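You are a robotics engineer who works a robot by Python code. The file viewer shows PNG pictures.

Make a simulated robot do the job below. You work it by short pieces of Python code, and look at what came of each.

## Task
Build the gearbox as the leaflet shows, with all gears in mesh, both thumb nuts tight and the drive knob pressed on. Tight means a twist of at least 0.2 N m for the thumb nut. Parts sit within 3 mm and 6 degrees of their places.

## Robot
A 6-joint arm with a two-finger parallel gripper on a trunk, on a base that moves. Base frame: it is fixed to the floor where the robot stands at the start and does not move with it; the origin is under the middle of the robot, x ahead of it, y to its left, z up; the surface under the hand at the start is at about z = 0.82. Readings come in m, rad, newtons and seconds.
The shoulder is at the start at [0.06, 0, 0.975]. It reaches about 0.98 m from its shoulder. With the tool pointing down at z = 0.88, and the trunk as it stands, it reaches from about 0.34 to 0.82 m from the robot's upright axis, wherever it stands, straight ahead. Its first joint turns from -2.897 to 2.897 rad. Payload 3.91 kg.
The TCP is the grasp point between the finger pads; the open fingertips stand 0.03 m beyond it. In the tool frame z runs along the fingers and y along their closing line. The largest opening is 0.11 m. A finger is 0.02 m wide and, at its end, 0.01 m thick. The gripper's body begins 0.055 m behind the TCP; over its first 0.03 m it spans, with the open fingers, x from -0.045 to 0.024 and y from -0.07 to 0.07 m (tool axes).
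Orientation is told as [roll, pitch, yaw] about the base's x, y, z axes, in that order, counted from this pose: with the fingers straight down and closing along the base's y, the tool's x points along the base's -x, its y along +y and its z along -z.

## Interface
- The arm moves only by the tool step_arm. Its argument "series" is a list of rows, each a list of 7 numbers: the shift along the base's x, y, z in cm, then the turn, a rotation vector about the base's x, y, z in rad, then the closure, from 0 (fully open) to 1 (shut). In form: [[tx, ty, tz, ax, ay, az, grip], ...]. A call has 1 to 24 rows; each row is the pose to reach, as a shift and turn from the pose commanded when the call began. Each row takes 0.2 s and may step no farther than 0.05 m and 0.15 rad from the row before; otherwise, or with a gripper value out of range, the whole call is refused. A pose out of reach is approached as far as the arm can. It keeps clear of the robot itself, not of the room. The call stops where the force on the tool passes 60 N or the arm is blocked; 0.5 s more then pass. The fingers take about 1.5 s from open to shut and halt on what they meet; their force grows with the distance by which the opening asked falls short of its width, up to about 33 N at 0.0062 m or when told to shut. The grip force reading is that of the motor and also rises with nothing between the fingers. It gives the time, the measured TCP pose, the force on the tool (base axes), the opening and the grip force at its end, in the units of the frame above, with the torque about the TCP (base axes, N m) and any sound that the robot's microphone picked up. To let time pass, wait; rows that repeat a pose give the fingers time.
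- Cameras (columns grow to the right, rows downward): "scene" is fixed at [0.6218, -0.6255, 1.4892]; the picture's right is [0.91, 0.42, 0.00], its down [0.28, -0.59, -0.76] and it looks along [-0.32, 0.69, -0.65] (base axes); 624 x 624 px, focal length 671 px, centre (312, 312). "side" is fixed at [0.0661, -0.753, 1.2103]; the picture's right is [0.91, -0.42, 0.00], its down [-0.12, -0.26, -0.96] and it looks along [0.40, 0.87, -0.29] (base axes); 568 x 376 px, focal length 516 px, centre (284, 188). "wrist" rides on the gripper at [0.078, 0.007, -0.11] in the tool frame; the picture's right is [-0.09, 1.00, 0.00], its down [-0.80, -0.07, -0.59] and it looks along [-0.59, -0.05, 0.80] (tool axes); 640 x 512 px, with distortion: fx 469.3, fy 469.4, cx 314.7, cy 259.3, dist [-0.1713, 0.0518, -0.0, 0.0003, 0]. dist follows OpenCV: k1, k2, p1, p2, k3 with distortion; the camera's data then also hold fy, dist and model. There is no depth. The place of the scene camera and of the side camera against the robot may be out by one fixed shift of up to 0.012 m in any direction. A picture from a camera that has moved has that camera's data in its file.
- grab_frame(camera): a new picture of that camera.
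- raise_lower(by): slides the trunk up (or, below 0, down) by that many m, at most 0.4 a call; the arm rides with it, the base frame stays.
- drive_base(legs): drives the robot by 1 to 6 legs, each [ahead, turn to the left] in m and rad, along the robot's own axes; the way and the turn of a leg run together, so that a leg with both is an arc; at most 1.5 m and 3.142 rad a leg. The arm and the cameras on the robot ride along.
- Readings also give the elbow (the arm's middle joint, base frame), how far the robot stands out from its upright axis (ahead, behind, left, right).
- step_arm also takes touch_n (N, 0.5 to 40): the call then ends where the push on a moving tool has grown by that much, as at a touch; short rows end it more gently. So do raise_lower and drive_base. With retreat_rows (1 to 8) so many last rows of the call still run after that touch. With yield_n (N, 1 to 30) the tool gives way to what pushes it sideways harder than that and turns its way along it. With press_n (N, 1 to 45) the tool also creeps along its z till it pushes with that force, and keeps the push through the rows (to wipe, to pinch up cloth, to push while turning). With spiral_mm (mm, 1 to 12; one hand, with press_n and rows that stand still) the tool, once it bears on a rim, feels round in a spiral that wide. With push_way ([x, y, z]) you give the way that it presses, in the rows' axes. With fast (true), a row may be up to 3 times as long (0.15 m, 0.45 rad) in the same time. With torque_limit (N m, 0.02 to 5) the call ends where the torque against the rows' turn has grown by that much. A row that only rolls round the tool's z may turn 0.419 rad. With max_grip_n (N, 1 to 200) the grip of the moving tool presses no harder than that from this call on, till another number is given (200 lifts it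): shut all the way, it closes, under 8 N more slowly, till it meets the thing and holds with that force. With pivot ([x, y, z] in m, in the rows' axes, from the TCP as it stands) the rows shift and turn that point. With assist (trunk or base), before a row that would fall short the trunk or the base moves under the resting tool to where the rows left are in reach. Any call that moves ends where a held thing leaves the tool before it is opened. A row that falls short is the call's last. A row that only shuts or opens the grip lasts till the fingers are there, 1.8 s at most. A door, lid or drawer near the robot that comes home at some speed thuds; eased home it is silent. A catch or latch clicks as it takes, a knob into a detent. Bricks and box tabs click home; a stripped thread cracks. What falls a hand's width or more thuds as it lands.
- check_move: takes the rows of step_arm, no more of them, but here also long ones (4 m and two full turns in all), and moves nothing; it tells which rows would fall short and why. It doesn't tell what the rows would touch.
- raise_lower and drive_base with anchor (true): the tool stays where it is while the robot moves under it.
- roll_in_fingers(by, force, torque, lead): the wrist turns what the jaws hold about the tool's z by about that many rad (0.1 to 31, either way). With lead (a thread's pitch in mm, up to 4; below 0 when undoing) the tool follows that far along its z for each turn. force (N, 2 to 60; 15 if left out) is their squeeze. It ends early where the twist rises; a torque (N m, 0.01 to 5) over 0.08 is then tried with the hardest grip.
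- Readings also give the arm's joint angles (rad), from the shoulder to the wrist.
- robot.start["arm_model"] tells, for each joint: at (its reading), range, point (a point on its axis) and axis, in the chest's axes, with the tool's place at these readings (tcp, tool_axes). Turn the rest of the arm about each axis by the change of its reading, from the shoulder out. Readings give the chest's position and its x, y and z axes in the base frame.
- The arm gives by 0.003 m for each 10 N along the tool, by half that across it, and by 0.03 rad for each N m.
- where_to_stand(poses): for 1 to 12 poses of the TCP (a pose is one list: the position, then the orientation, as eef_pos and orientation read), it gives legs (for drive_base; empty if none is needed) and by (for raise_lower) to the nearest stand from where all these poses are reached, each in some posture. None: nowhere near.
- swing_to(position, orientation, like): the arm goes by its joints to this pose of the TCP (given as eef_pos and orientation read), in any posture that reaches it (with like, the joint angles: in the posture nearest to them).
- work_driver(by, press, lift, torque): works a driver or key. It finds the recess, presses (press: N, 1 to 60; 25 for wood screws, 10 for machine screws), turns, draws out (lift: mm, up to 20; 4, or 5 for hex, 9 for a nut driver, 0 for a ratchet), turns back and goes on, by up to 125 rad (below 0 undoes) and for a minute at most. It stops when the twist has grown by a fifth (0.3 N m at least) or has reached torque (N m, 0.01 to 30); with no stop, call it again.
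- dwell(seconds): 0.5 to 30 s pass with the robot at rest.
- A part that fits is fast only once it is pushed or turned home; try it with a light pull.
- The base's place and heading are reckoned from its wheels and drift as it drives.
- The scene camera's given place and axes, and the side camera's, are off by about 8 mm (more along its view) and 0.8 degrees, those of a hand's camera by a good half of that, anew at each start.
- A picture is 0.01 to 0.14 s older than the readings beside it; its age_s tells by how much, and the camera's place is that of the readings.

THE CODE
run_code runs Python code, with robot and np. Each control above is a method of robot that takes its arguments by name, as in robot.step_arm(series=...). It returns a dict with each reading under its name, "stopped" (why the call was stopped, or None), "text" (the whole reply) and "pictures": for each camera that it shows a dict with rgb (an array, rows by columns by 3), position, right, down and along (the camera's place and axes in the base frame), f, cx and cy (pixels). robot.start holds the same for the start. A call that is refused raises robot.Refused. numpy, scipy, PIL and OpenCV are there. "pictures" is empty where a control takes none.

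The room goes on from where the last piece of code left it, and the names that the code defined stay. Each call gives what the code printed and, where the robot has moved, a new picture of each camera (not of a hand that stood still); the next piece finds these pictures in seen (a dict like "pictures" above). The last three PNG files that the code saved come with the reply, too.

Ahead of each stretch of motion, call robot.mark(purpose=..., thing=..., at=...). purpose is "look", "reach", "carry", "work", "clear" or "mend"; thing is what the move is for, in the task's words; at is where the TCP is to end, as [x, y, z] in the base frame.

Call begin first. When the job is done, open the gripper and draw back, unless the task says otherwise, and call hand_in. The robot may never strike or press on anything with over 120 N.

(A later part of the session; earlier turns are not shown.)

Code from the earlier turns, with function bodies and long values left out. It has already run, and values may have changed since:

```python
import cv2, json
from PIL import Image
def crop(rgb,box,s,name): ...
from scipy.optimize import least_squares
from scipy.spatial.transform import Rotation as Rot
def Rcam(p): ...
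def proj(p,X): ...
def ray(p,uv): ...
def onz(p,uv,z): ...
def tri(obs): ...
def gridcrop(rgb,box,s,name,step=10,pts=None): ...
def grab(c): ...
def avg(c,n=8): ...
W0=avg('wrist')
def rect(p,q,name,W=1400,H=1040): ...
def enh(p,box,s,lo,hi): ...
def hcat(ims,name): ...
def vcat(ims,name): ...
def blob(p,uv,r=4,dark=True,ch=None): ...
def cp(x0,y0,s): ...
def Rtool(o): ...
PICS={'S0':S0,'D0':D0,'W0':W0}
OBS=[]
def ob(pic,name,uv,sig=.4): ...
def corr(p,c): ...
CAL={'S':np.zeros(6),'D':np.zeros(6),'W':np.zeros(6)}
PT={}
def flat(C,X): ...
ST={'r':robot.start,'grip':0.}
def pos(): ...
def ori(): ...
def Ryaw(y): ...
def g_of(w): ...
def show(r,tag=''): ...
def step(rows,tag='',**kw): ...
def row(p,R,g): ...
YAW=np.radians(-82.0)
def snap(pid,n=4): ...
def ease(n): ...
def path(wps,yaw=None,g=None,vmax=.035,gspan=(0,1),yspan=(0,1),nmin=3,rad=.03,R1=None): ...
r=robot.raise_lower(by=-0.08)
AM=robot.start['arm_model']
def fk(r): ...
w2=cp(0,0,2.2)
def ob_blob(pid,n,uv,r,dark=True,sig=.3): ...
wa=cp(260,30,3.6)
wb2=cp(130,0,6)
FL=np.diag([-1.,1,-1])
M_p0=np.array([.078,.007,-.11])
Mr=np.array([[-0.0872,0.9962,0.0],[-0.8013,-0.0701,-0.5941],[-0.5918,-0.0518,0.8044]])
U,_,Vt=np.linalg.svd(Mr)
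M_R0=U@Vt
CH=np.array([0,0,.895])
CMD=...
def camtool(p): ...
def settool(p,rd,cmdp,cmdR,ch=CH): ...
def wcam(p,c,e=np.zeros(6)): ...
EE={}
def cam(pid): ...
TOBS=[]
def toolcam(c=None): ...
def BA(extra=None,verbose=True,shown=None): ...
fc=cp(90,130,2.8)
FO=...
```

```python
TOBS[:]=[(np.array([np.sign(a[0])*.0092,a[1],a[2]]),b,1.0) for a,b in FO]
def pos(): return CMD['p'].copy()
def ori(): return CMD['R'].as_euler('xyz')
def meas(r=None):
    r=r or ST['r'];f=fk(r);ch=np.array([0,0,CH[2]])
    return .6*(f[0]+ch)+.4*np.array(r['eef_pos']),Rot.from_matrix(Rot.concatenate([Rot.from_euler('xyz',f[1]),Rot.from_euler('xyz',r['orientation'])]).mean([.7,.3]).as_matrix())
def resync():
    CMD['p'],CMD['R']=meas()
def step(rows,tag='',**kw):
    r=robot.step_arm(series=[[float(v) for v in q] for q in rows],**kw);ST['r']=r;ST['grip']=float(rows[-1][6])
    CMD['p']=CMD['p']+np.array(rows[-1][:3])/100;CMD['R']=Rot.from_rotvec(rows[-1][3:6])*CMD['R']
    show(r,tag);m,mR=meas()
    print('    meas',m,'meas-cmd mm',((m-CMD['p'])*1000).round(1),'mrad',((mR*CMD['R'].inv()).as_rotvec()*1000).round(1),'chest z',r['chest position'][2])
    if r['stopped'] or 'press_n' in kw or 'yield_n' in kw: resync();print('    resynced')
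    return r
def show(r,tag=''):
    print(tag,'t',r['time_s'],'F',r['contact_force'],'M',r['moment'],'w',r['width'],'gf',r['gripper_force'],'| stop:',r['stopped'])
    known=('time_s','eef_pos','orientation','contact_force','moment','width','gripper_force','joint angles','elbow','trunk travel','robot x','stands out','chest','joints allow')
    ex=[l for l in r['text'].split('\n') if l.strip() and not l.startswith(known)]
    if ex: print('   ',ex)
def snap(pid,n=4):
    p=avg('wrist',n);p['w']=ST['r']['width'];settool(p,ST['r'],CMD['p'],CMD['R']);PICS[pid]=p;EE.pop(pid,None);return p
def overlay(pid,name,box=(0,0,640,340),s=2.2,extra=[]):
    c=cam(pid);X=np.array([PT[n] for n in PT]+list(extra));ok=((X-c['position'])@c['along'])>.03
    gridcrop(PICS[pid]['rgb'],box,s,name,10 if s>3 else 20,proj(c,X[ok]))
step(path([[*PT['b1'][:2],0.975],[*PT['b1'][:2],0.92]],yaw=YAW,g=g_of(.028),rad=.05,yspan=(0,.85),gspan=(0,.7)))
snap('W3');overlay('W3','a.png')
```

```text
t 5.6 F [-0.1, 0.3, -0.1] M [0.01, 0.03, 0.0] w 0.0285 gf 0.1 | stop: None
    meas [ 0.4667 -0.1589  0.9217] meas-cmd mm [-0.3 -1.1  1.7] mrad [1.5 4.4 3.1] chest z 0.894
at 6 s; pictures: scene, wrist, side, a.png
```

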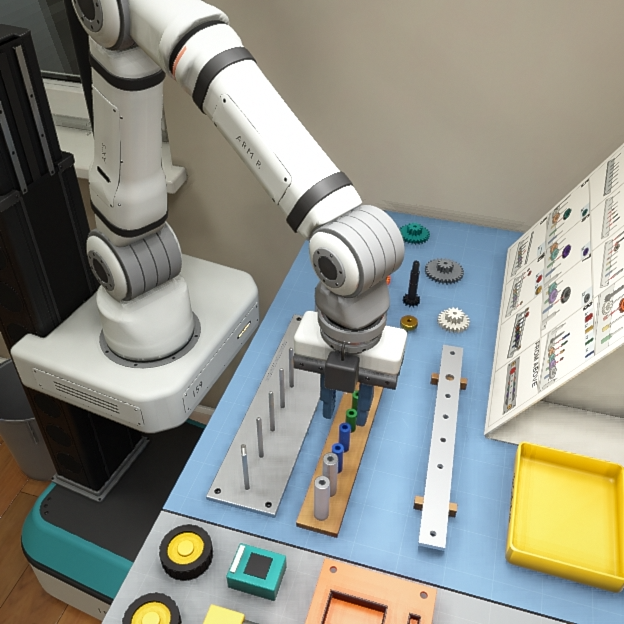

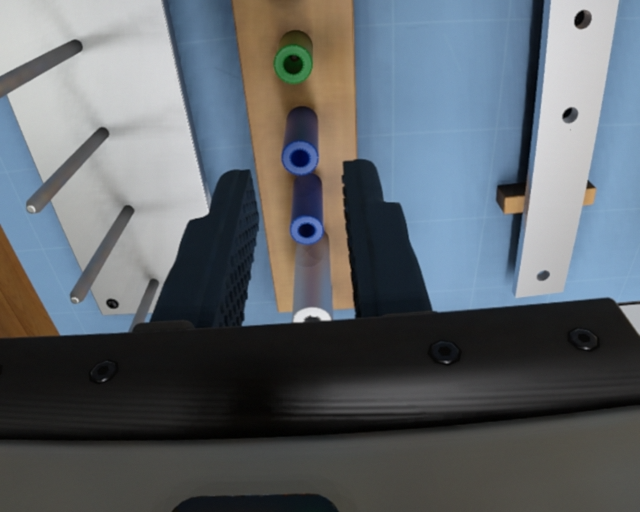

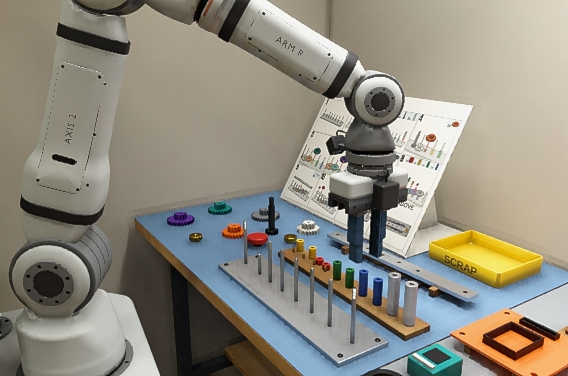

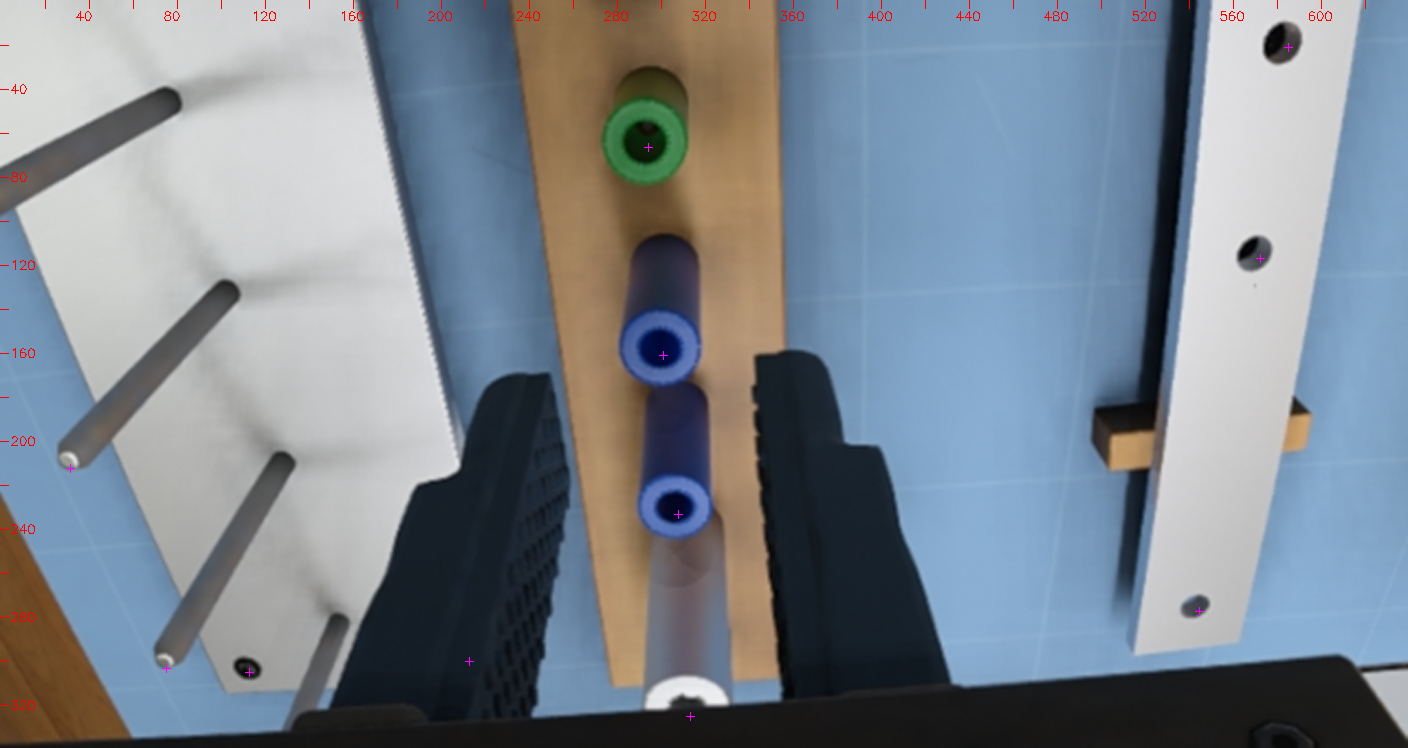

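```python
from scipy.ndimage import map_coordinates, gaussian_filter1d
def fimg(p): return p['f32'] if 'f32' in p else p['rgb'].astype(np.float32)
def samp(img,uv):
    return np.stack([map_coordinates(img[:,:,k],[uv[:,1],uv[:,0]],order=1,mode='nearest') for k in range(3)],1)
def fitcirc(c,img,X0,r0,dr=.0012,arc=None,pol=0,fixr=False,iters=3,ex=None,ey=None):
    """circle in the plane through X0 (axes ex,ey). pol +1: brighter outside, -1: darker outside, 0: any colour edge"""
    ex=np.array([1.,0,0]) if ex is None else ex;ey=np.array([0,1.,0]) if ey is None else ey
    X=np.array(X0,float);r=r0
    th=np.linspace(0,2*np.pi,72,endpoint=False) if arc is None else np.concatenate([np.radians(np.arange(a,b,4.)) for a,b in arc])
    for it in range(iters):
        d=dr if it==0 else dr*.6
        rs=r+np.linspace(-d,d,41);D=np.cos(th)[:,None]*ex+np.sin(th)[:,None]*ey
        Q=X+D[:,None,:]*rs[None,:,None]
        v=samp(img,proj(c,Q.reshape(-1,3))).reshape(len(th),len(rs),3)
        sg=max(.00018/(rs[1]-rs[0]),1)
        g=gaussian_filter1d(v,sg,axis=1,order=1,mode='nearest')
        g=np.linalg.norm(g,axis=2) if pol==0 else np.clip(pol*g.sum(2),0,None)
        k=g.argmax(1);gm=g.max(1)
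        w=np.clip(g-.6*gm[:,None],0,None)*(np.abs(np.arange(len(rs))[None]-k[:,None])<4*sg)
        re=(w*rs).sum(1)/(w.sum(1)+1e-9);ok=(k>0)&(k<len(rs)-1)&(gm>.25*np.median(gm))&(gm>1e-6)
        E=np.stack([np.cos(th)*re,np.sin(th)*re],1)[ok]
        f=lambda q:(np.hypot(E[:,0]-q[0],E[:,1]-q[1])-(r0 if fixr else q[2]))
        s=least_squares(lambda q:np.r_[f(q),(q[2]-r)*1e-3],[0,0,r],loss='cauchy',f_scale=.0001,x_scale=.001)
        X=X+s.x[0]*ex+s.x[1]*ey;r=r0 if fixr else s.x[2]
    return X,r,float(np.median(np.abs(f(s.x))))
def ob_circ(pid,n,uv,r0,pol=0,sig=.25,dr=.0012,arc=None):
    c=cam(pid);X0=onz(c,uv,PT[n][2]) if uv is not None else PT[n]
    X,r,e=fitcirc(c,fimg(PICS[pid]),X0,r0,dr,arc,pol);q=proj(c,X)[0]
    OBS[:]=[o for o in OBS if not(o[0]==pid and o[1]==n)];ob(pid,n,q,sig)
    print(pid,n,'uv',q.round(1),'r',round(r*1000,2),'err',round(e*1000,2))
print(*PICS['W3']['all'],sep='\n')
for n,q,r0,pol in [('g2',(645,141),.0035,1),('b1',(660,348),.0035,1),('b2',(675,506),.0035,1),('h5',(1282,42),.0035,1),('h6',(1254,253),.0035,1),('h8',(1195,605),.0035,1),('sC',(247,668),.0035,1)]: ob_circ('W3',n,w2(*q),r0,pol)
for n in('g2','b1','b2'): print(n,fitcirc(cam('W3'),fimg(PICS['W3']),onz(cam('W3'),[o[2] for o in OBS if o[0]=='W3' and o[1]==n][0],PT[n][2]),.007))
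ob('W3','p6',w2(68,460),.4);ob('W3','p7',w2(164,660),.4)
def settool(p,rd,cmdp,cmdR,ch=None):
    ch=np.array([0,0,CH[2]]) if ch is None else ch
    f=fk(rd);c=camtool(p)
    A=np.array([f[0]+ch,rd['eef_pos'],c[0],cmdp]);B=np.array([f[1],rd['orientation'],c[1],cmdR.as_euler('xyz')])
    p['all']=(A,B);p['Tp']=np.array([.45,.25,.2,.1])@A;p['TR']=Rtool(np.array([.55,.25,.2,0])@B);p['cmd']=np.array(cmdp)
for k in('W0','W1','W2','W3'):
    A,B=PICS[k]['all'];PICS[k]['Tp']=np.array([.45,.25,.2,.1])@A;PICS[k]['TR']=Rtool(np.array([.55,.25,.2,0])@B)
for n,q,r0 in [('s2',(672,548),.0033),('s1',(736,466),.0033),('b2',(800,342),.0035),('b1',(874,247),.0035),('g2',(944,135),.0035),('g1',(1025,28),.0035),('h6',(1143,413),.0035),('h5',(1228,314),.0035),('h4',(1313,212),.0035)]: ob_circ('W2',n,w2(*q),r0,1)
BA(flat)
```

```text
[[ 0.4668 -0.1587  0.9219]
 [ 0.4665 -0.1592  0.9213]
 [ 0.4672 -0.159   0.9216]
 [ 0.467  -0.1579  0.92  ]]
[[-0.0037  0.0022 -1.4281]
 [-0.005   0.002  -1.428 ]
 [-0.0032  0.0016 -1.4272]
 [ 0.      0.     -1.4312]]
W3 g2 uv [292.7  64.2] r 3.49 err 0.03
W3 b1 uv [299.6 158. ] r 3.58 err 0.03
W3 b2 uv [306.3 230.1] r 3.46 err 0.04
W3 h5 uv [582.5  19.2] r 3.55 err 0.03
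W3 h6 uv [569.8 114.9] r 3.53 err 0.03
W3 h8 uv [542.8 275.3] r 3.49 err 0.03
W3 sC uv [112.  303.3] r 3.81 err 0.06
g2 (array([ 0.4626, -0.1256,  0.8589]), np.float64(0.006607116639218055), 0.0001039748496545318)
b1 (array([ 0.466 , -0.1567,  0.869 ]), np.float64(0.006594987882117107), 7.49922596258246e-05)
b2 (array([ 0.4699, -0.1879,  0.869 ]), np.float64(0.0065203134320405524), 6.731374302037943e-05)
W2 s2 uv [305.2 248.8] r 3.41 err 0.05
W2 s1 uv [334.4 211.6] r 3.43 err 0.06
W2 b2 uv [363.5 155.2] r 3.43 err 0.02
W2 b1 uv [396.7 112. ] r 3.44 err 0.02
W2 g2 uv [428.9  61. ] r 3.43 err 0.02
W2 g1 uv [466.2  12.6] r 3.45 err 0.02
W2 h6 uv [519.3 187.4] r 3.41 err 0.04
W2 h5 uv [557.7 142.6] r 3.47 err 0.03
W2 h4 uv [596.6  96.4] r 3.47 err 0.03
S0 rms 0.11  []
D0 rms 0.12  []
W0 rms 0.14 [-0.1  0.2 -0.1  0.5  0.  -0.2] []
W1 rms 0.09 [-0.1 -0.2  0.1  0.1  0.2 -0. ] []
W2 rms 0.07 [-0.1  0.1 -0.4 -0.4  0.4 -0.1] []
W3 rms 0.05 [ 0.4 -0.1  0.5 -0.2 -0.   0.6] []
W [-0.0056  0.0041  0.0041  0.003  -0.0018 -0.0048] sd [0.0003 0.0003 0.0004 0.0016 0.0019 0.002 ]
tool res [[-1.0, -0.3], [-0.2, -0.5], [0.3, 0.4], [-0.3, 0.7], [1.2, -0.2], [1.0, 0.2], [-1.2, 0.3], [-0.3, -0.1]]
b1 [ 0.4665 -0.1579  0.8684] [0.4 0.4 0.7]
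b2 [ 0.4704 -0.1894  0.8683] [0.4 0.4 0.7]
g1 [ 0.4589 -0.0947  0.8584] [0.5 0.4 0.9]
g2 [ 0.4627 -0.1263  0.8584] [0.4 0.4 0.8]
h1 [0.5445 0.0488 0.8385] [0.8 0.8 1. ]
h2 [0.5534 0.0019 0.8385] [0.9 1.  1. ]
h3 [ 0.56   -0.0312  0.8385] [0.8 0.9 1. ]
h4 [ 0.5671 -0.0663  0.8385] [0.7 0.6 1. ]
h5 [ 0.5742 -0.1035  0.8385] [0.6 0.5 1. ]
h6 [ 0.5818 -0.1425  0.8385] [0.6 0.5 1. ]
h8 [ 0.5989 -0.2302  0.8385] [0.6 0.6 0.9]
p1 [0.3484 0.0256 0.9046] [1.  1.8 1.4]
p2 [ 0.3549 -0.0208  0.8615] [0.6 0.9 1.2]
p3 [ 0.3593 -0.0548  0.8962] [0.6 0.7 1.1]
p4 [ 0.3643 -0.0899  0.8956] [0.5 0.6 1.1]
p5 [ 0.3691 -0.1275  0.8958] [0.5 0.5 1. ]
p6 [ 0.3745 -0.167   0.896 ] [0.3 0.3 0.6]
p7 [ 0.3801 -0.2082  0.896 ] [0.3 0.4 0.6]
p8 [ 0.3865 -0.2556  0.9049] [0.4 0.4 0.8]
r1 [ 0.4605 -0.0331  0.8381] [0.6 0.7 1.1]
r2 [ 0.4605 -0.0559  0.8383] [0.6 0.6 1. ]
s1 [ 0.4742 -0.221   0.8888] [0.4 0.4 0.7]
s2 [ 0.4781 -0.2525  0.8887] [0.4 0.4 0.7]
sA [0.3158 0.0357 0.8271] [0.9 1.1 0.8]
sB [0.3771 0.0444 0.8271] [0.7 0.8 0.8]
sC [ 0.3577 -0.2734  0.8271] [0.4 0.5 0.8]
sD [ 0.4187 -0.2652  0.8271] [0.4 0.5 0.8]
y1 [0.4565 0.0319 0.8482] [0.8 0.9 1.1]
y2 [ 0.461  -0.0067  0.8484] [0.7 0.7 1.1]
at 6 s; pictures: none, as the robot has not moved
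```

```python
def here(pid=None):
    if pid is None: return meas()[0]
    return PICS[pid]['Tp']+EE.get(pid,np.zeros(6))[:3]
def line(d,n,g=None,rv=(0,0,0),eased=True):
    g=ST['grip'] if g is None else g;g0=ST['grip']
    return [list(np.array(d)*100*e)+list(np.array(rv)*e)+[g0+(g-g0)*e] for e in (ease(n) if eased else np.arange(1,n+1)/n)]
def shut(rows,g=1.): return rows+[rows[-1][:6]+[g]]
T=np.r_[PT['b1'][:2],0.880]
robot.mark(purpose='reach',thing='blue spacer',at=T.tolist())
step(shut(line(T-here('W3'),4)),'grasp')
snap('W4')
def inhand(pid,uv,ztool,r0,pol=1,arc=None,dr=.0012):
    c=toolcam();X,r,e=fitcirc(c,fimg(PICS[pid]),onz(c,uv,ztool) if uv is not None else np.array([0,0,ztool]),r0,dr,arc,pol)
    print('inhand',(X*1000).round(2),'r',round(r*1000,2),'err',round(e*1000,2));return X
zt=here('W4')[2]-PT['b1'][2]
H=inhand('W4',None,zt,.0035,dr=.002)
gridcrop(PICS['W4']['rgb'],(220,100,400,300),5,'a.png',10,proj(toolcam(),[H,[0,0,zt]]))
```

```text
grasp t 7.5 F [-0.1, -0.2, 0.1] M [0.0, -0.04, 0.01] w 0.0128 gf 32.9 | stop: None
    meas [ 0.4665 -0.1572  0.879 ] meas-cmd mm [ 0.2 -0.4  1. ] mrad [ 1.3  3.4 -4.9] chest z 0.894
inhand [-0.5  -0.17 10.31] r 3.72 err 0.08
at 8 s; pictures: scene, wrist, side, a.png
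```

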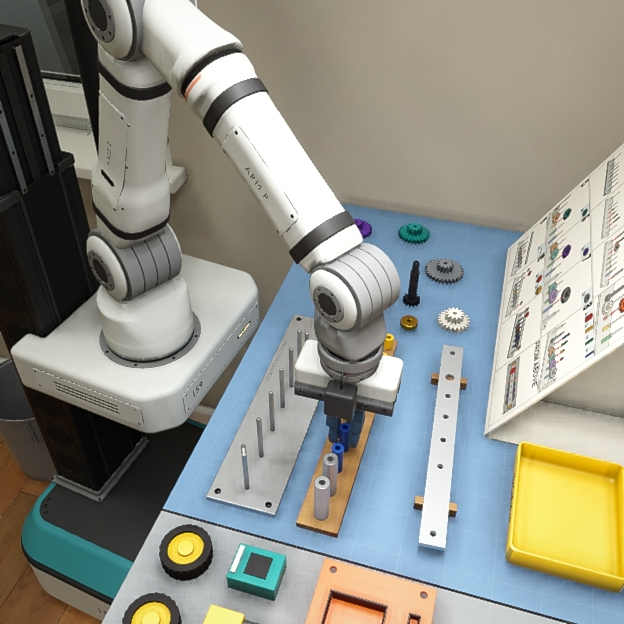

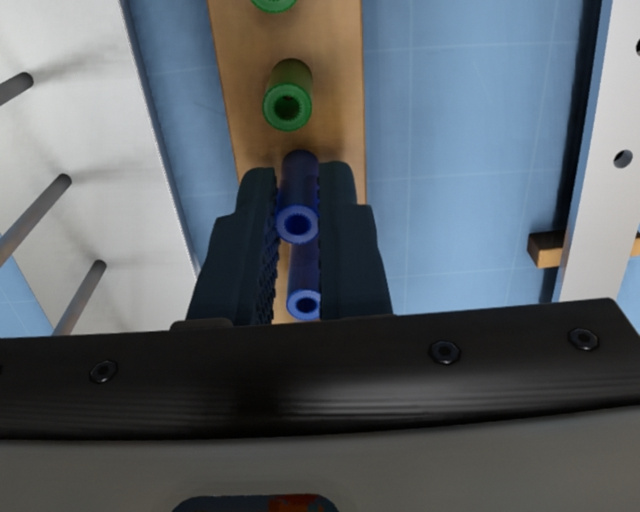

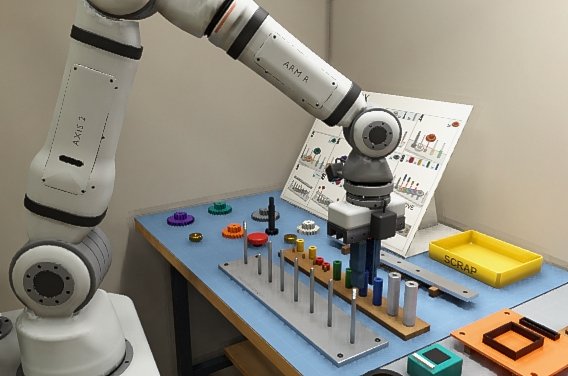

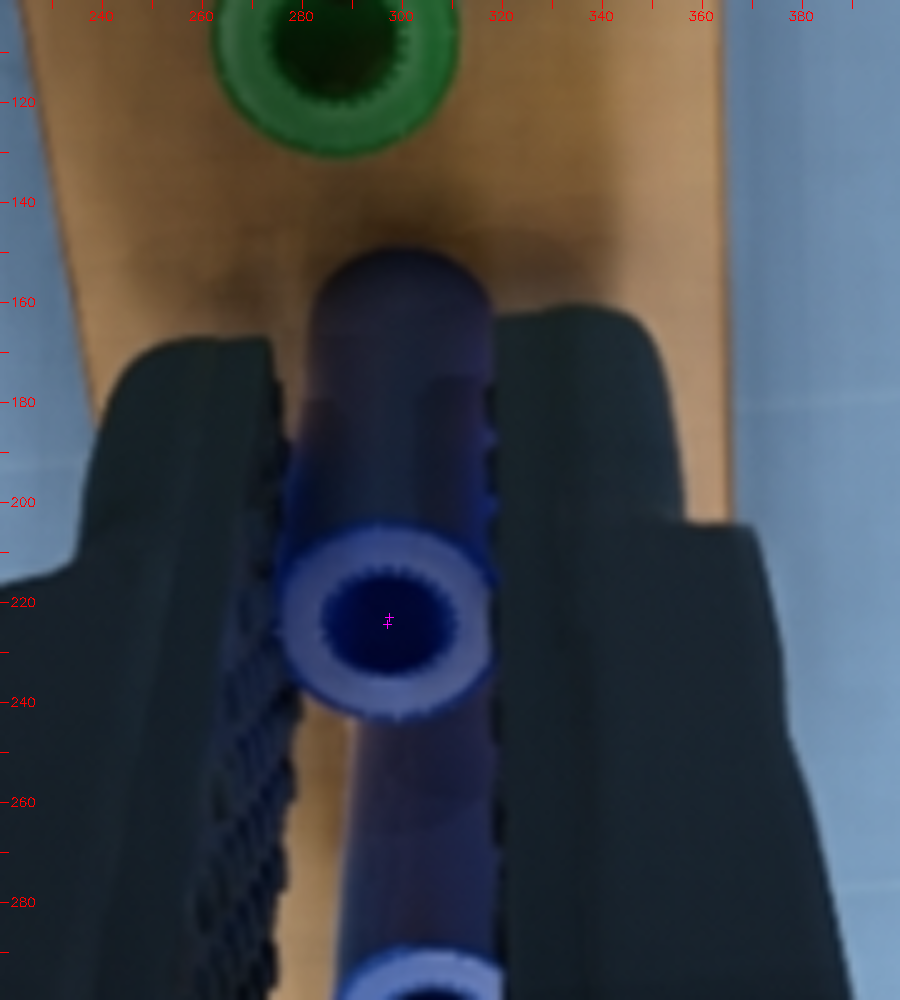

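```python
RT=Rtool([0,0,YAW])
def tcp_for(X,H): return np.array(X)-RT@np.array(H)
robot.mark(purpose='carry',thing='blue spacer',at=[*PT['p7'][:2],0.877])
hov=tcp_for(PT['p7']+[0,0,.022],H+[0,0,.04])
p=pos()
step(path([[p[0],p[1],0.982],[hov[0],hov[1],0.982],hov],yaw=YAW,rad=[.05,.012],vmax=.03),'carry')
snap('W5');H5=inhand('W5',None,zt,.0035,dr=.002)
overlay('W5','a.png',(140,0,460,260),4)
```

```text
carry t 9.8 F [-0.5, -0.4, -0.4] M [-0.02, -0.03, 0.03] w 0.0125 gf 32.9 | stop: None
    meas [ 0.3805 -0.207   0.967 ] meas-cmd mm [ 0.3  0.7 -1.3] mrad [ 0.3  3.3 -4.3] chest z 0.894
inhand [-0.51 -0.12 10.31] r 3.5 err 0.04
at 10 s; pictures: scene, wrist, side, a.png
```

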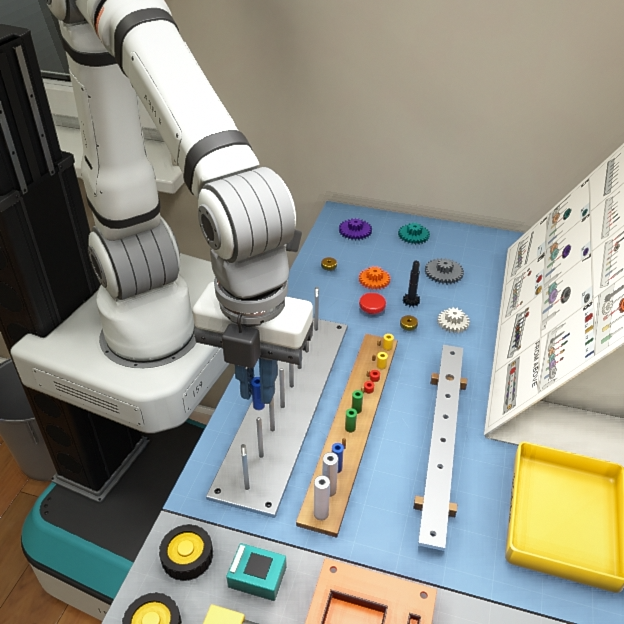

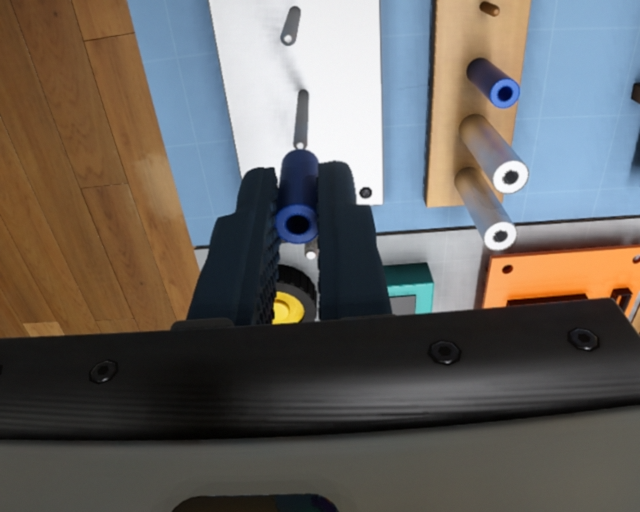

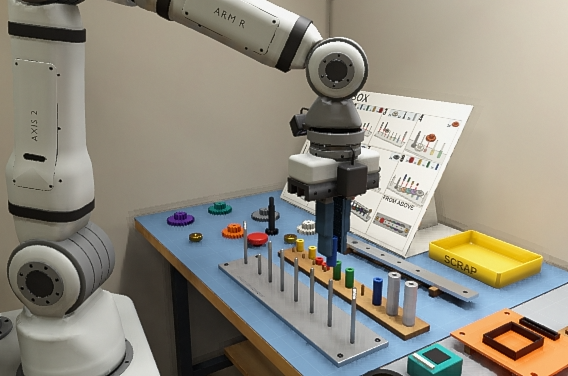

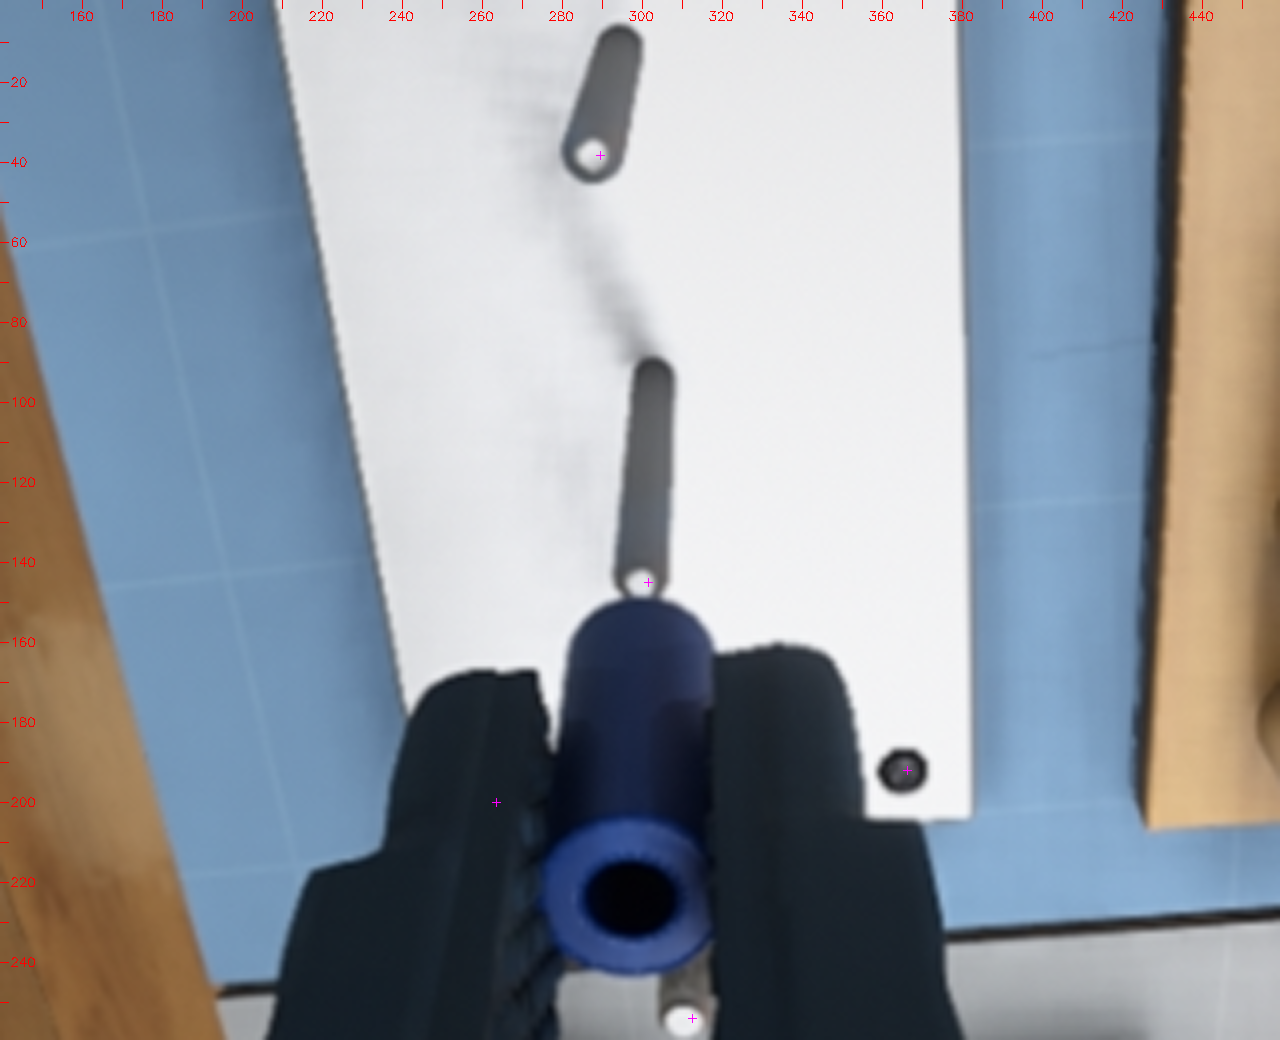

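```python
for n in('p6','p7'): ob_circ('W5',n,proj(cam('W5'),PT[n])[0]+[-2,0],.0016,-1,dr=.0008)
ob_circ('W5','p8',(310.3,254.6),.0022,-1,dr=.0008)
ob_circ('W5','sD',(365,191.6),.0038,1)
for n,uv in [('b2',(505,93)),('s1',(510.5,177)),('s2',(500,236))]: ob_circ('W5',n,uv,.0035,1)
for n,uv in [('g2',(287,107)),('h6',(623,158))]: ob_circ('W4',n,uv,.0035,1)
BA(flat,shown=['p4','p5','p6','p7','p8','g1','g2','b2'])
def toolpose(pid):
    e=EE.get(pid,np.zeros(6));return PICS[pid]['Tp']+e[:3],Rot.from_rotvec(e[3:]).as_matrix()@PICS[pid]['TR']
H5=inhand('W5',None,zt,.0035,dr=.002)
Hb=inhand('W5',None,zt+.04,.007,pol=0,arc=[(-60,60)])
tp,tR=toolpose('W5');print(tp,'cmd',pos(),'bottom-pin mm',(tp+tR@(H5+[0,0,.04])-PT['p7'])*1000, Rot.from_matrix(tR@FL).as_euler('xyz'))
```

```text
W5 p6 uv [287.6  38.4] r 1.29 err 0.03
W5 p7 uv [299.7 145.5] r 1.37 err 0.03
W5 p8 uv [310.5 255. ] r 2.01 err 0.03
W5 sD uv [365.2 192.3] r 3.71 err 0.04
W5 b2 uv [504.6  93.4] r 3.44 err 0.02
W5 s1 uv [510.3 177. ] r 3.46 err 0.05
W5 s2 uv [500. 236.] r 3.45 err 0.06
W4 g2 uv [286.5 107.8] r 3.61 err 0.05
W4 h6 uv [622.8 158.7] r 3.6 err 0.03
S0 rms 0.12  []
D0 rms 0.12  []
W0 rms 0.15 [-0.2  0.2 -0.1  0.5  0.  -0.1] []
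W1 rms 0.1 [-0.1 -0.2  0.1  0.2  0.2  0.1] []
W2 rms 0.09 [-0.3  0.1 -0.5 -0.5  0.6  0.1] []
W3 rms 0.09 [ 0.1 -0.1  0.6 -0.3  0.5  0.8] []
W5 rms 0.09 [ 0.4  0.1  0.1  0.  -0.8 -0.7] []
W4 rms 0.02 [ 0.1 -0.  -0.1 -0.   0.2  0. ] []
W [-0.0056  0.0041  0.004   0.0025 -0.002  -0.0051] sd [0.0003 0.0003 0.0004 0.0013 0.0018 0.0018]
tool res [[-0.9, -0.2], [-0.2, -0.5], [0.2, 0.4], [-0.4, 0.7], [1.3, -0.1], [1.0, 0.3], [-1.3, 0.3], [-0.4, -0.1]]
p4 [ 0.3641 -0.0899  0.8958] [0.5 0.6 1. ]
p5 [ 0.3689 -0.1274  0.8961] [0.4 0.5 0.9]
p6 [ 0.3743 -0.1669  0.8962] [0.3 0.3 0.5]
p7 [ 0.3798 -0.2082  0.8962] [0.2 0.3 0.5]
p8 [ 0.3861 -0.2556  0.9055] [0.3 0.3 0.5]
g1 [ 0.4586 -0.0947  0.8585] [0.4 0.3 0.8]
g2 [ 0.4624 -0.1263  0.8586] [0.3 0.3 0.6]
b2 [ 0.4701 -0.1893  0.8685] [0.3 0.3 0.6]
inhand [-0.51 -0.13 10.31] r 3.5 err 0.04
inhand [-0.82 -0.19 50.31] r 6.93 err 0.03
[ 0.3807 -0.207   0.967 ] cmd [ 0.3802 -0.2077  0.9683] bottom-pin mm [ 0.6616  0.7013 20.4763] [-0.0024  0.0008 -1.4361]
at 10 s; pictures: none, as the robot has not moved
```

```python
def down(dxy,dz,n=10,first=.012,g=None,rv=(0,0,0)):
    g=ST['grip'] if g is None else g
    zs=np.linspace(first,dz,n) if first<dz else [dz]
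    return [[dxy[0]*100,dxy[1]*100,-z*100,*rv,g] for z in zs]
r=step(down([-.00066,-.00055],.094,12),'down',touch_n=6)
print('bottom z',meas()[0][2]-.0503)
```

```text
down t 14.4 F [0.2, -0.5, 1.7] M [0.02, 0.0, 0.01] w 0.0125 gf 32.9 | stop: stopped in row 12: the force on the tool changed by as much as was asked; the commanded pose now lies on the row's line, as far along as the tool got
    ["stopped in row 12: the force on the tool changed by as much as was asked; the commanded pose now lies on the row's line, as far along as the tool got"]
    meas [ 0.3798 -0.208   0.8762] meas-cmd mm [0.3 0.2 1.9] mrad [ 0.8  3.8 -4. ] chest z 0.894
    resynced
bottom z 0.8258861353745809
at 14 s; pictures: scene, wrist, side
```

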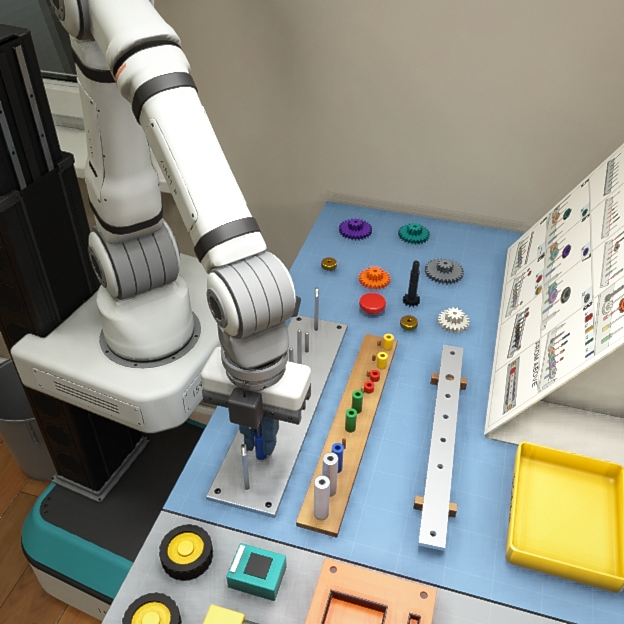

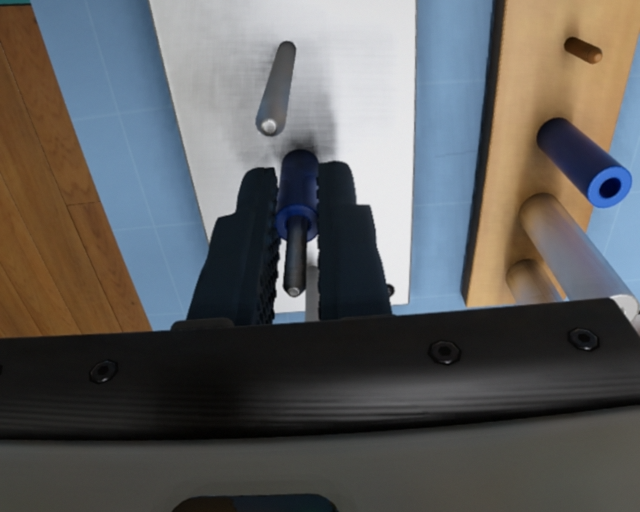

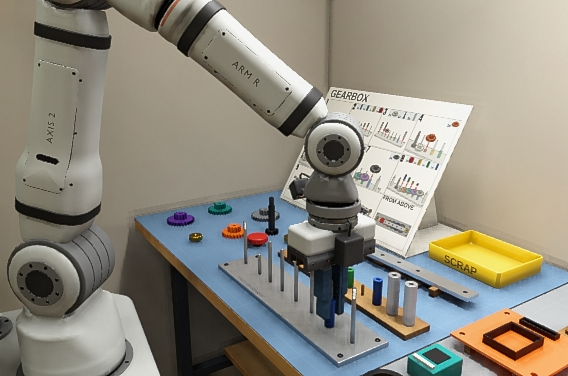

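```python
CMD['R']=Ryaw(YAW);CMD['p']=np.array([0.3802-.00066,-0.2077-.00055,0.8762])
def step(rows,tag='',**kw):
    p0,R0=CMD['p'].copy(),CMD['R']
    r=robot.step_arm(series=[[float(v) for v in q] for q in rows],**kw);ST['r']=r;ST['grip']=float(rows[-1][6])
    CMD['p']=p0+np.array(rows[-1][:3])/100;CMD['R']=Rot.from_rotvec(rows[-1][3:6])*R0
    show(r,tag);m,mR=meas()
    if r['stopped'] and 'stopped in row' in r['stopped'] and 'retreat_rows' not in kw:
        k=int(r['stopped'].split('stopped in row ')[1].split(':')[0].split()[0])-1
        a=np.array(rows[k-1][:6]) if k>0 else np.zeros(6);b=np.array(rows[k][:6]);ST['grip']=float(rows[k][6])
        d=(b[:3]-a[:3])/100;dr=b[3:]-a[3:]
        if np.linalg.norm(d)>.05*np.linalg.norm(dr): t=np.dot(m-p0-a[:3]/100,d)/(d@d)
        elif np.linalg.norm(dr)>1e-6: t=np.dot((mR*(Rot.from_rotvec(a[3:])*R0).inv()).as_rotvec(),dr)/(dr@dr)
        else: t=1
        q=a+(b-a)*np.clip(t,-1,1);CMD['p']=p0+q[:3]/100;CMD['R']=Rot.from_rotvec(q[3:])*R0
    elif r['stopped'] or 'yield_n' in kw: resync();print('    resynced')
    elif 'press_n' in kw: CMD['p']=m.copy()
    print('    meas',m,'yaw',np.degrees(mR.as_euler('xyz')[2]).round(1),'meas-cmd mm',((m-CMD['p'])*1000).round(1),'mrad',((mR*CMD['R'].inv()).as_rotvec()*1000).round(1),'chest z',r['chest position'][2])
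    return r
def show(r,tag=''):
    print(tag,'t',r['time_s'],'F',r['contact_force'],'M',r['moment'],'w',r['width'],'gf',r['gripper_force'],'| stop:',(r['stopped'] or '-')[:150])
    known=('time_s','eef_pos','orientation','contact_force','moment','width','gripper_force','joint angles','elbow','trunk travel','robot x','stands out','chest','joints allow','stopped in row')
    ex=[l for l in r['text'].split('\n') if l.strip() and not l.startswith(known)]
    if ex: print('   ',ex)
snap('W6')
ob_circ('W6','p6',(269.3,126),.0014,-1,dr=.0008);ob_circ('W6','p7',(294,291),.0014,-1,dr=.0006);ob_circ('W6','b2',(609,186.5),.0035,1)
BA(flat,shown=['p4','p5','p6','p7','p8','g1','g2','b2'])
D1=avg('side')
M=cv2.getPerspectiveTransform(np.float32([(330,86.5),(473.5,105),(405,257.5),(279.7,197)]),np.float32([[0,0],[1800,0],[1800,1340],[0,1340]]))
Image.fromarray(cv2.warpPerspective(D1['rgb'],M,(1400,560),flags=cv2.INTER_LANCZOS4)).save('a.png')
```

```text
W6 p6 uv [269.  125.8] r 1.31 err 0.05
W6 p7 uv [293.7 290.7] r 1.23 err 0.05
W6 b2 uv [609.7 187.6] r 3.34 err 0.03
S0 rms 0.13  []
D0 rms 0.12  []
W0 rms 0.15 [-0.3  0.1 -0.1  0.5  0.2 -0.1] []
W1 rms 0.11 [-0.2 -0.3  0.   0.2  0.4  0.1] []
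W2 rms 0.08 [-0.4  0.  -0.5 -0.5  0.7  0.2] []
W3 rms 0.09 [ 0.1 -0.2  0.4 -0.2  0.5  0.9] []
W5 rms 0.11 [ 0.4 -0.1 -0.  -0.  -0.7 -0.6] []
W4 rms 0.04 [ 0.  -0.  -0.3 -0.   0.4  0.1] []
W6 rms 0.05 [ 0.3  0.6  0.5 -0.2 -0.5 -0.3] []
W [-0.0055  0.0041  0.0039  0.0025 -0.0018 -0.0047] sd [0.0003 0.0003 0.0004 0.0013 0.0017 0.0018]
tool res [[-0.7, -0.2], [0.0, -0.5], [0.0, 0.6], [-0.5, 0.8], [1.4, -0.0], [1.1, 0.3], [-1.4, 0.4], [-0.5, -0.0]]
p4 [ 0.3639 -0.0899  0.8956] [0.5 0.6 1. ]
p5 [ 0.3688 -0.1275  0.8959] [0.4 0.5 0.9]
p6 [ 0.3741 -0.167   0.8961] [0.2 0.3 0.5]
p7 [ 0.3797 -0.2083  0.896 ] [0.2 0.3 0.5]
p8 [ 0.386  -0.2557  0.9054] [0.3 0.3 0.5]
g1 [ 0.4586 -0.0946  0.8582] [0.4 0.3 0.8]
g2 [ 0.4623 -0.1263  0.8583] [0.3 0.3 0.6]
b2 [ 0.4701 -0.1894  0.8682] [0.3 0.3 0.5]
at 14 s; pictures: a.png
```

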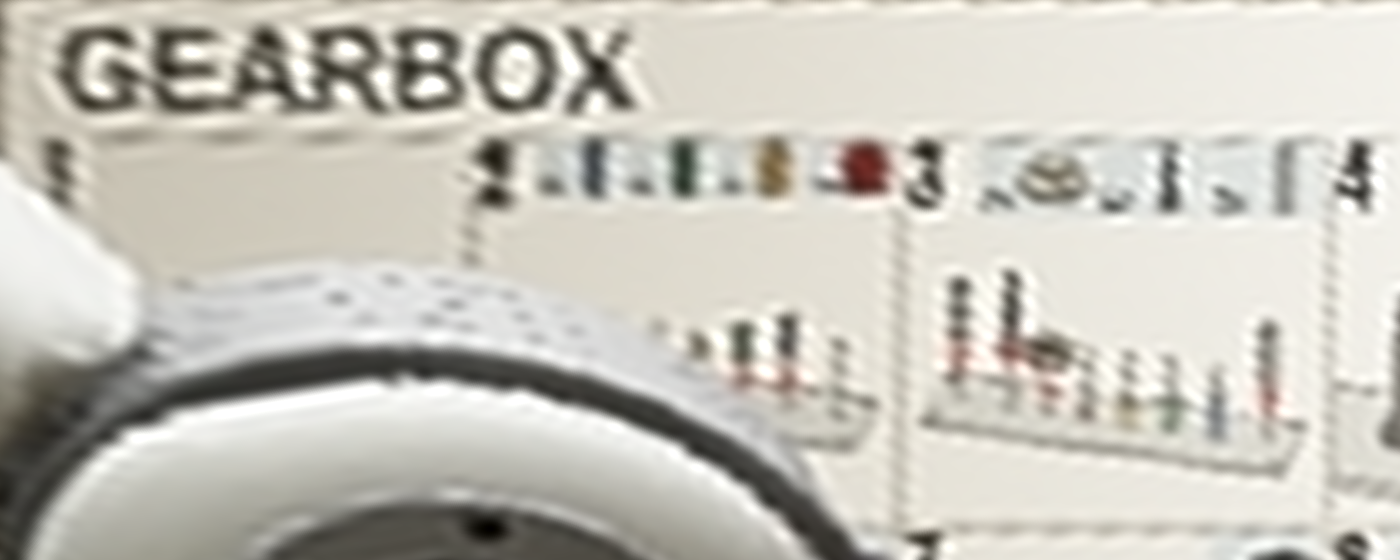

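```python
def release(w,thing):
    robot.mark(purpose='clear',thing=thing,at=pos().tolist())
    return step([[0,0,0,0,0,0,g_of(w)]],'open')
def goto(T,zc,yaw=None,g=None,rad=(.025,.03),vmax=.035,tag='go',**kw):
    p=pos();T=np.array(T,float)
    return step(path([[p[0],p[1],zc],[T[0],T[1],zc],T],yaw=yaw,g=g,rad=list(rad),vmax=vmax,**kw),tag)
def close_at(T,tol=.0006,g=1.,**kw):
    d=np.array(T)-meas()[0]
    if np.linalg.norm(d)<tol: return step([[0,0,0,0,0,0,g]],'shut',**kw)
    return step([list(d*100)+[0,0,0,ST['grip']],list(d*100)+[0,0,0,g]],'shut',**kw)
release(.028,'blue spacer')
T=np.r_[PT['g2'][:2],0.872]
robot.mark(purpose='reach',thing='green spacer',at=T.tolist())
goto(T-[0,0,.001],0.955,YAW,rad=(.022,.04))
snap('W7');zt=here('W7')[2]-PT['g2'][2];H=inhand('W7',None,zt,.0035,dr=.002)
```

```text
open t 14.9 F [0.3, 0.7, 0.6] M [-0.02, -0.01, 0.01] w 0.0282 gf 0.1 | stop: -
    ['mean force: [-0.19, 0.06, 0.12]']
    meas [ 0.3799 -0.208   0.8761] yaw -82.2 meas-cmd mm [ 0.3  0.3 -0.1] mrad [ 0.8  3.8 -4. ] chest z 0.894
go t 17.4 F [0.1, 0.2, 0.9] M [0.02, 0.02, 0.02] w 0.0282 gf 0.0 | stop: -
    meas [ 0.463  -0.126   0.8723] yaw -82.3 meas-cmd mm [0.7 0.3 1.3] mrad [ 1.2  3.5 -5.6] chest z 0.894
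inhand [ 0.53 -0.9  13.76] r 3.66 err 0.04
at 17 s; pictures: scene, wrist, side
```

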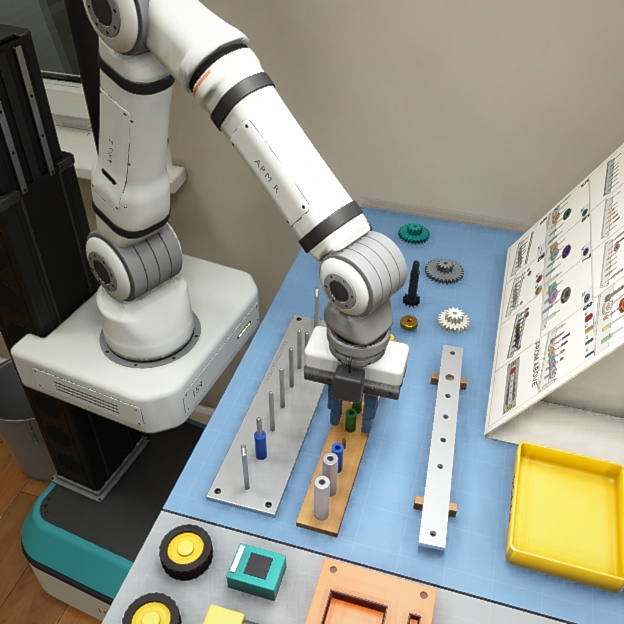

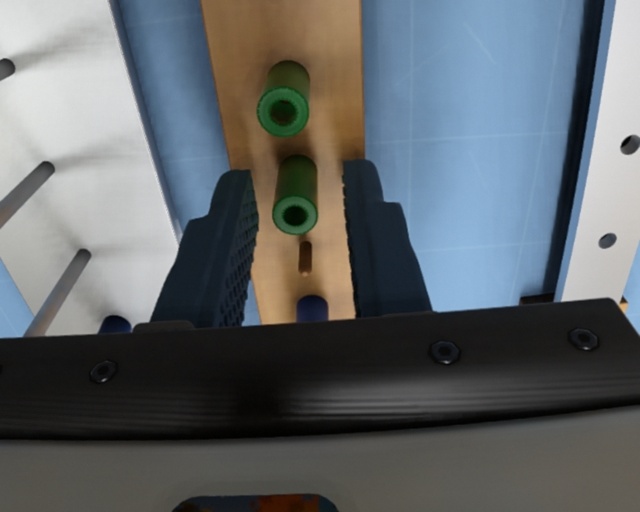

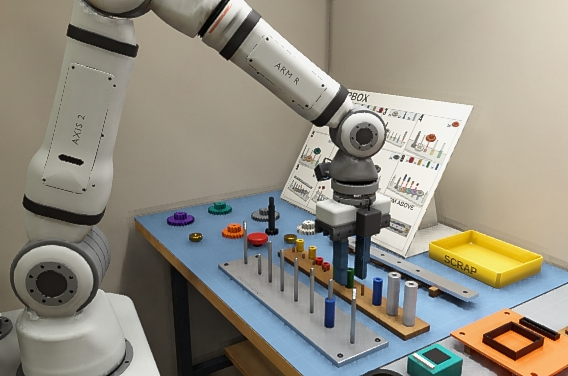

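```python
ob_circ('W7','g1',None,.0035,1);ob_circ('W7','g2',None,.0035,1)
def carry(pin,Hb,gap,zc=None,thing='',zend=None,rad=(.045,.012),yaw=None,vmax=.03,**kw):
    yaw=YAW if yaw is None else yaw
    hov=PT[pin]+[0,0,gap]-Rtool([0,0,yaw])@np.array(Hb);p=pos();zc=hov[2]+.014 if zc is None else zc
    robot.mark(purpose='carry',thing=thing,at=[hov[0],hov[1],zend if zend is not None else hov[2]])
    return step(path([[p[0],p[1],zc],[hov[0],hov[1],zc],hov],yaw=yaw,rad=list(rad),vmax=vmax,**kw),'carry')
def seepin(pid,pin,r0=.00135,arc=None,add=True):
    c=cam(pid);img=fimg(PICS[pid]);uv=blob(PICS[pid],proj(c,PT[pin])[0],6 if r0<.002 else 7.5,dark=False)
    X,r,e=fitcirc(c,img,onz(c,uv,PT[pin][2]),r0,.0007,arc,-1)
    print(pin,'seen-model mm',((X-PT[pin])*1000).round(2),'r',round(r*1000,2),'err',round(e*1000,2))
    if add and e<.00008: ob(pid,pin,proj(c,X)[0],.25)
    return X
def offset(pid,X,Hb):
    tp,tR=toolpose(pid);d=tp+tR@np.array(Hb)-X;print('part-pin mm',(d*1000).round(2));return d
step([[0,0,0,0,0,0,1.]],'shut')
Hb=np.array([H[0],0,zt+.03])
carry('p6',Hb,.026,thing='green spacer',zend=.826+Hb[2])
snap('W8');H=inhand('W8',None,zt,.0035,dr=.002);Hb2=inhand('W8',None,zt+.03,.007,pol=0,arc=[(-60,60)])
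X=seepin('W8','p6');seepin('W8','p5');d=offset('W8',X,(H+[0,0,.03]+Hb2)/2)
overlay('W8','a.png',(200,0,400,260),4,[X])
```

```text
W7 g1 uv [282.5 112.6] r 3.7 err 0.06
W7 g2 uv [294.6 215.6] r 3.65 err 0.05
shut t 18.1 F [0.1, -0.1, -0.4] M [0.0, -0.02, -0.01] w 0.0128 gf 33.7 | stop: -
    ['mean force: [0.22, -0.28, 0.03]']
    meas [ 0.463  -0.126   0.8722] yaw -82.3 meas-cmd mm [0.7 0.3 1.2] mrad [ 1.2  3.5 -5.6] chest z 0.894
carry t 20.4 F [0.3, 0.6, 0.3] M [0.01, -0.02, 0.01] w 0.0128 gf 32.6 | stop: -
    meas [ 0.3738 -0.1668  0.9662] yaw -82.2 meas-cmd mm [-0.5  0.8  0.3] mrad [ 0.4  3.9 -4.3] chest z 0.894
inhand [ 0.39 -0.04 13.76] r 3.62 err 0.05
inhand [-0.17 -0.1  43.76] r 7.28 err 0.05
p6 seen-model mm [-0.29 -0.8   0.  ] r 1.35 err 0.02
p5 seen-model mm [-0.22 -0.99  0.  ] r 1.31 err 0.03
part-pin mm [-0.33  0.88 26.45]
at 20 s; pictures: scene, wrist, side, a.png
```

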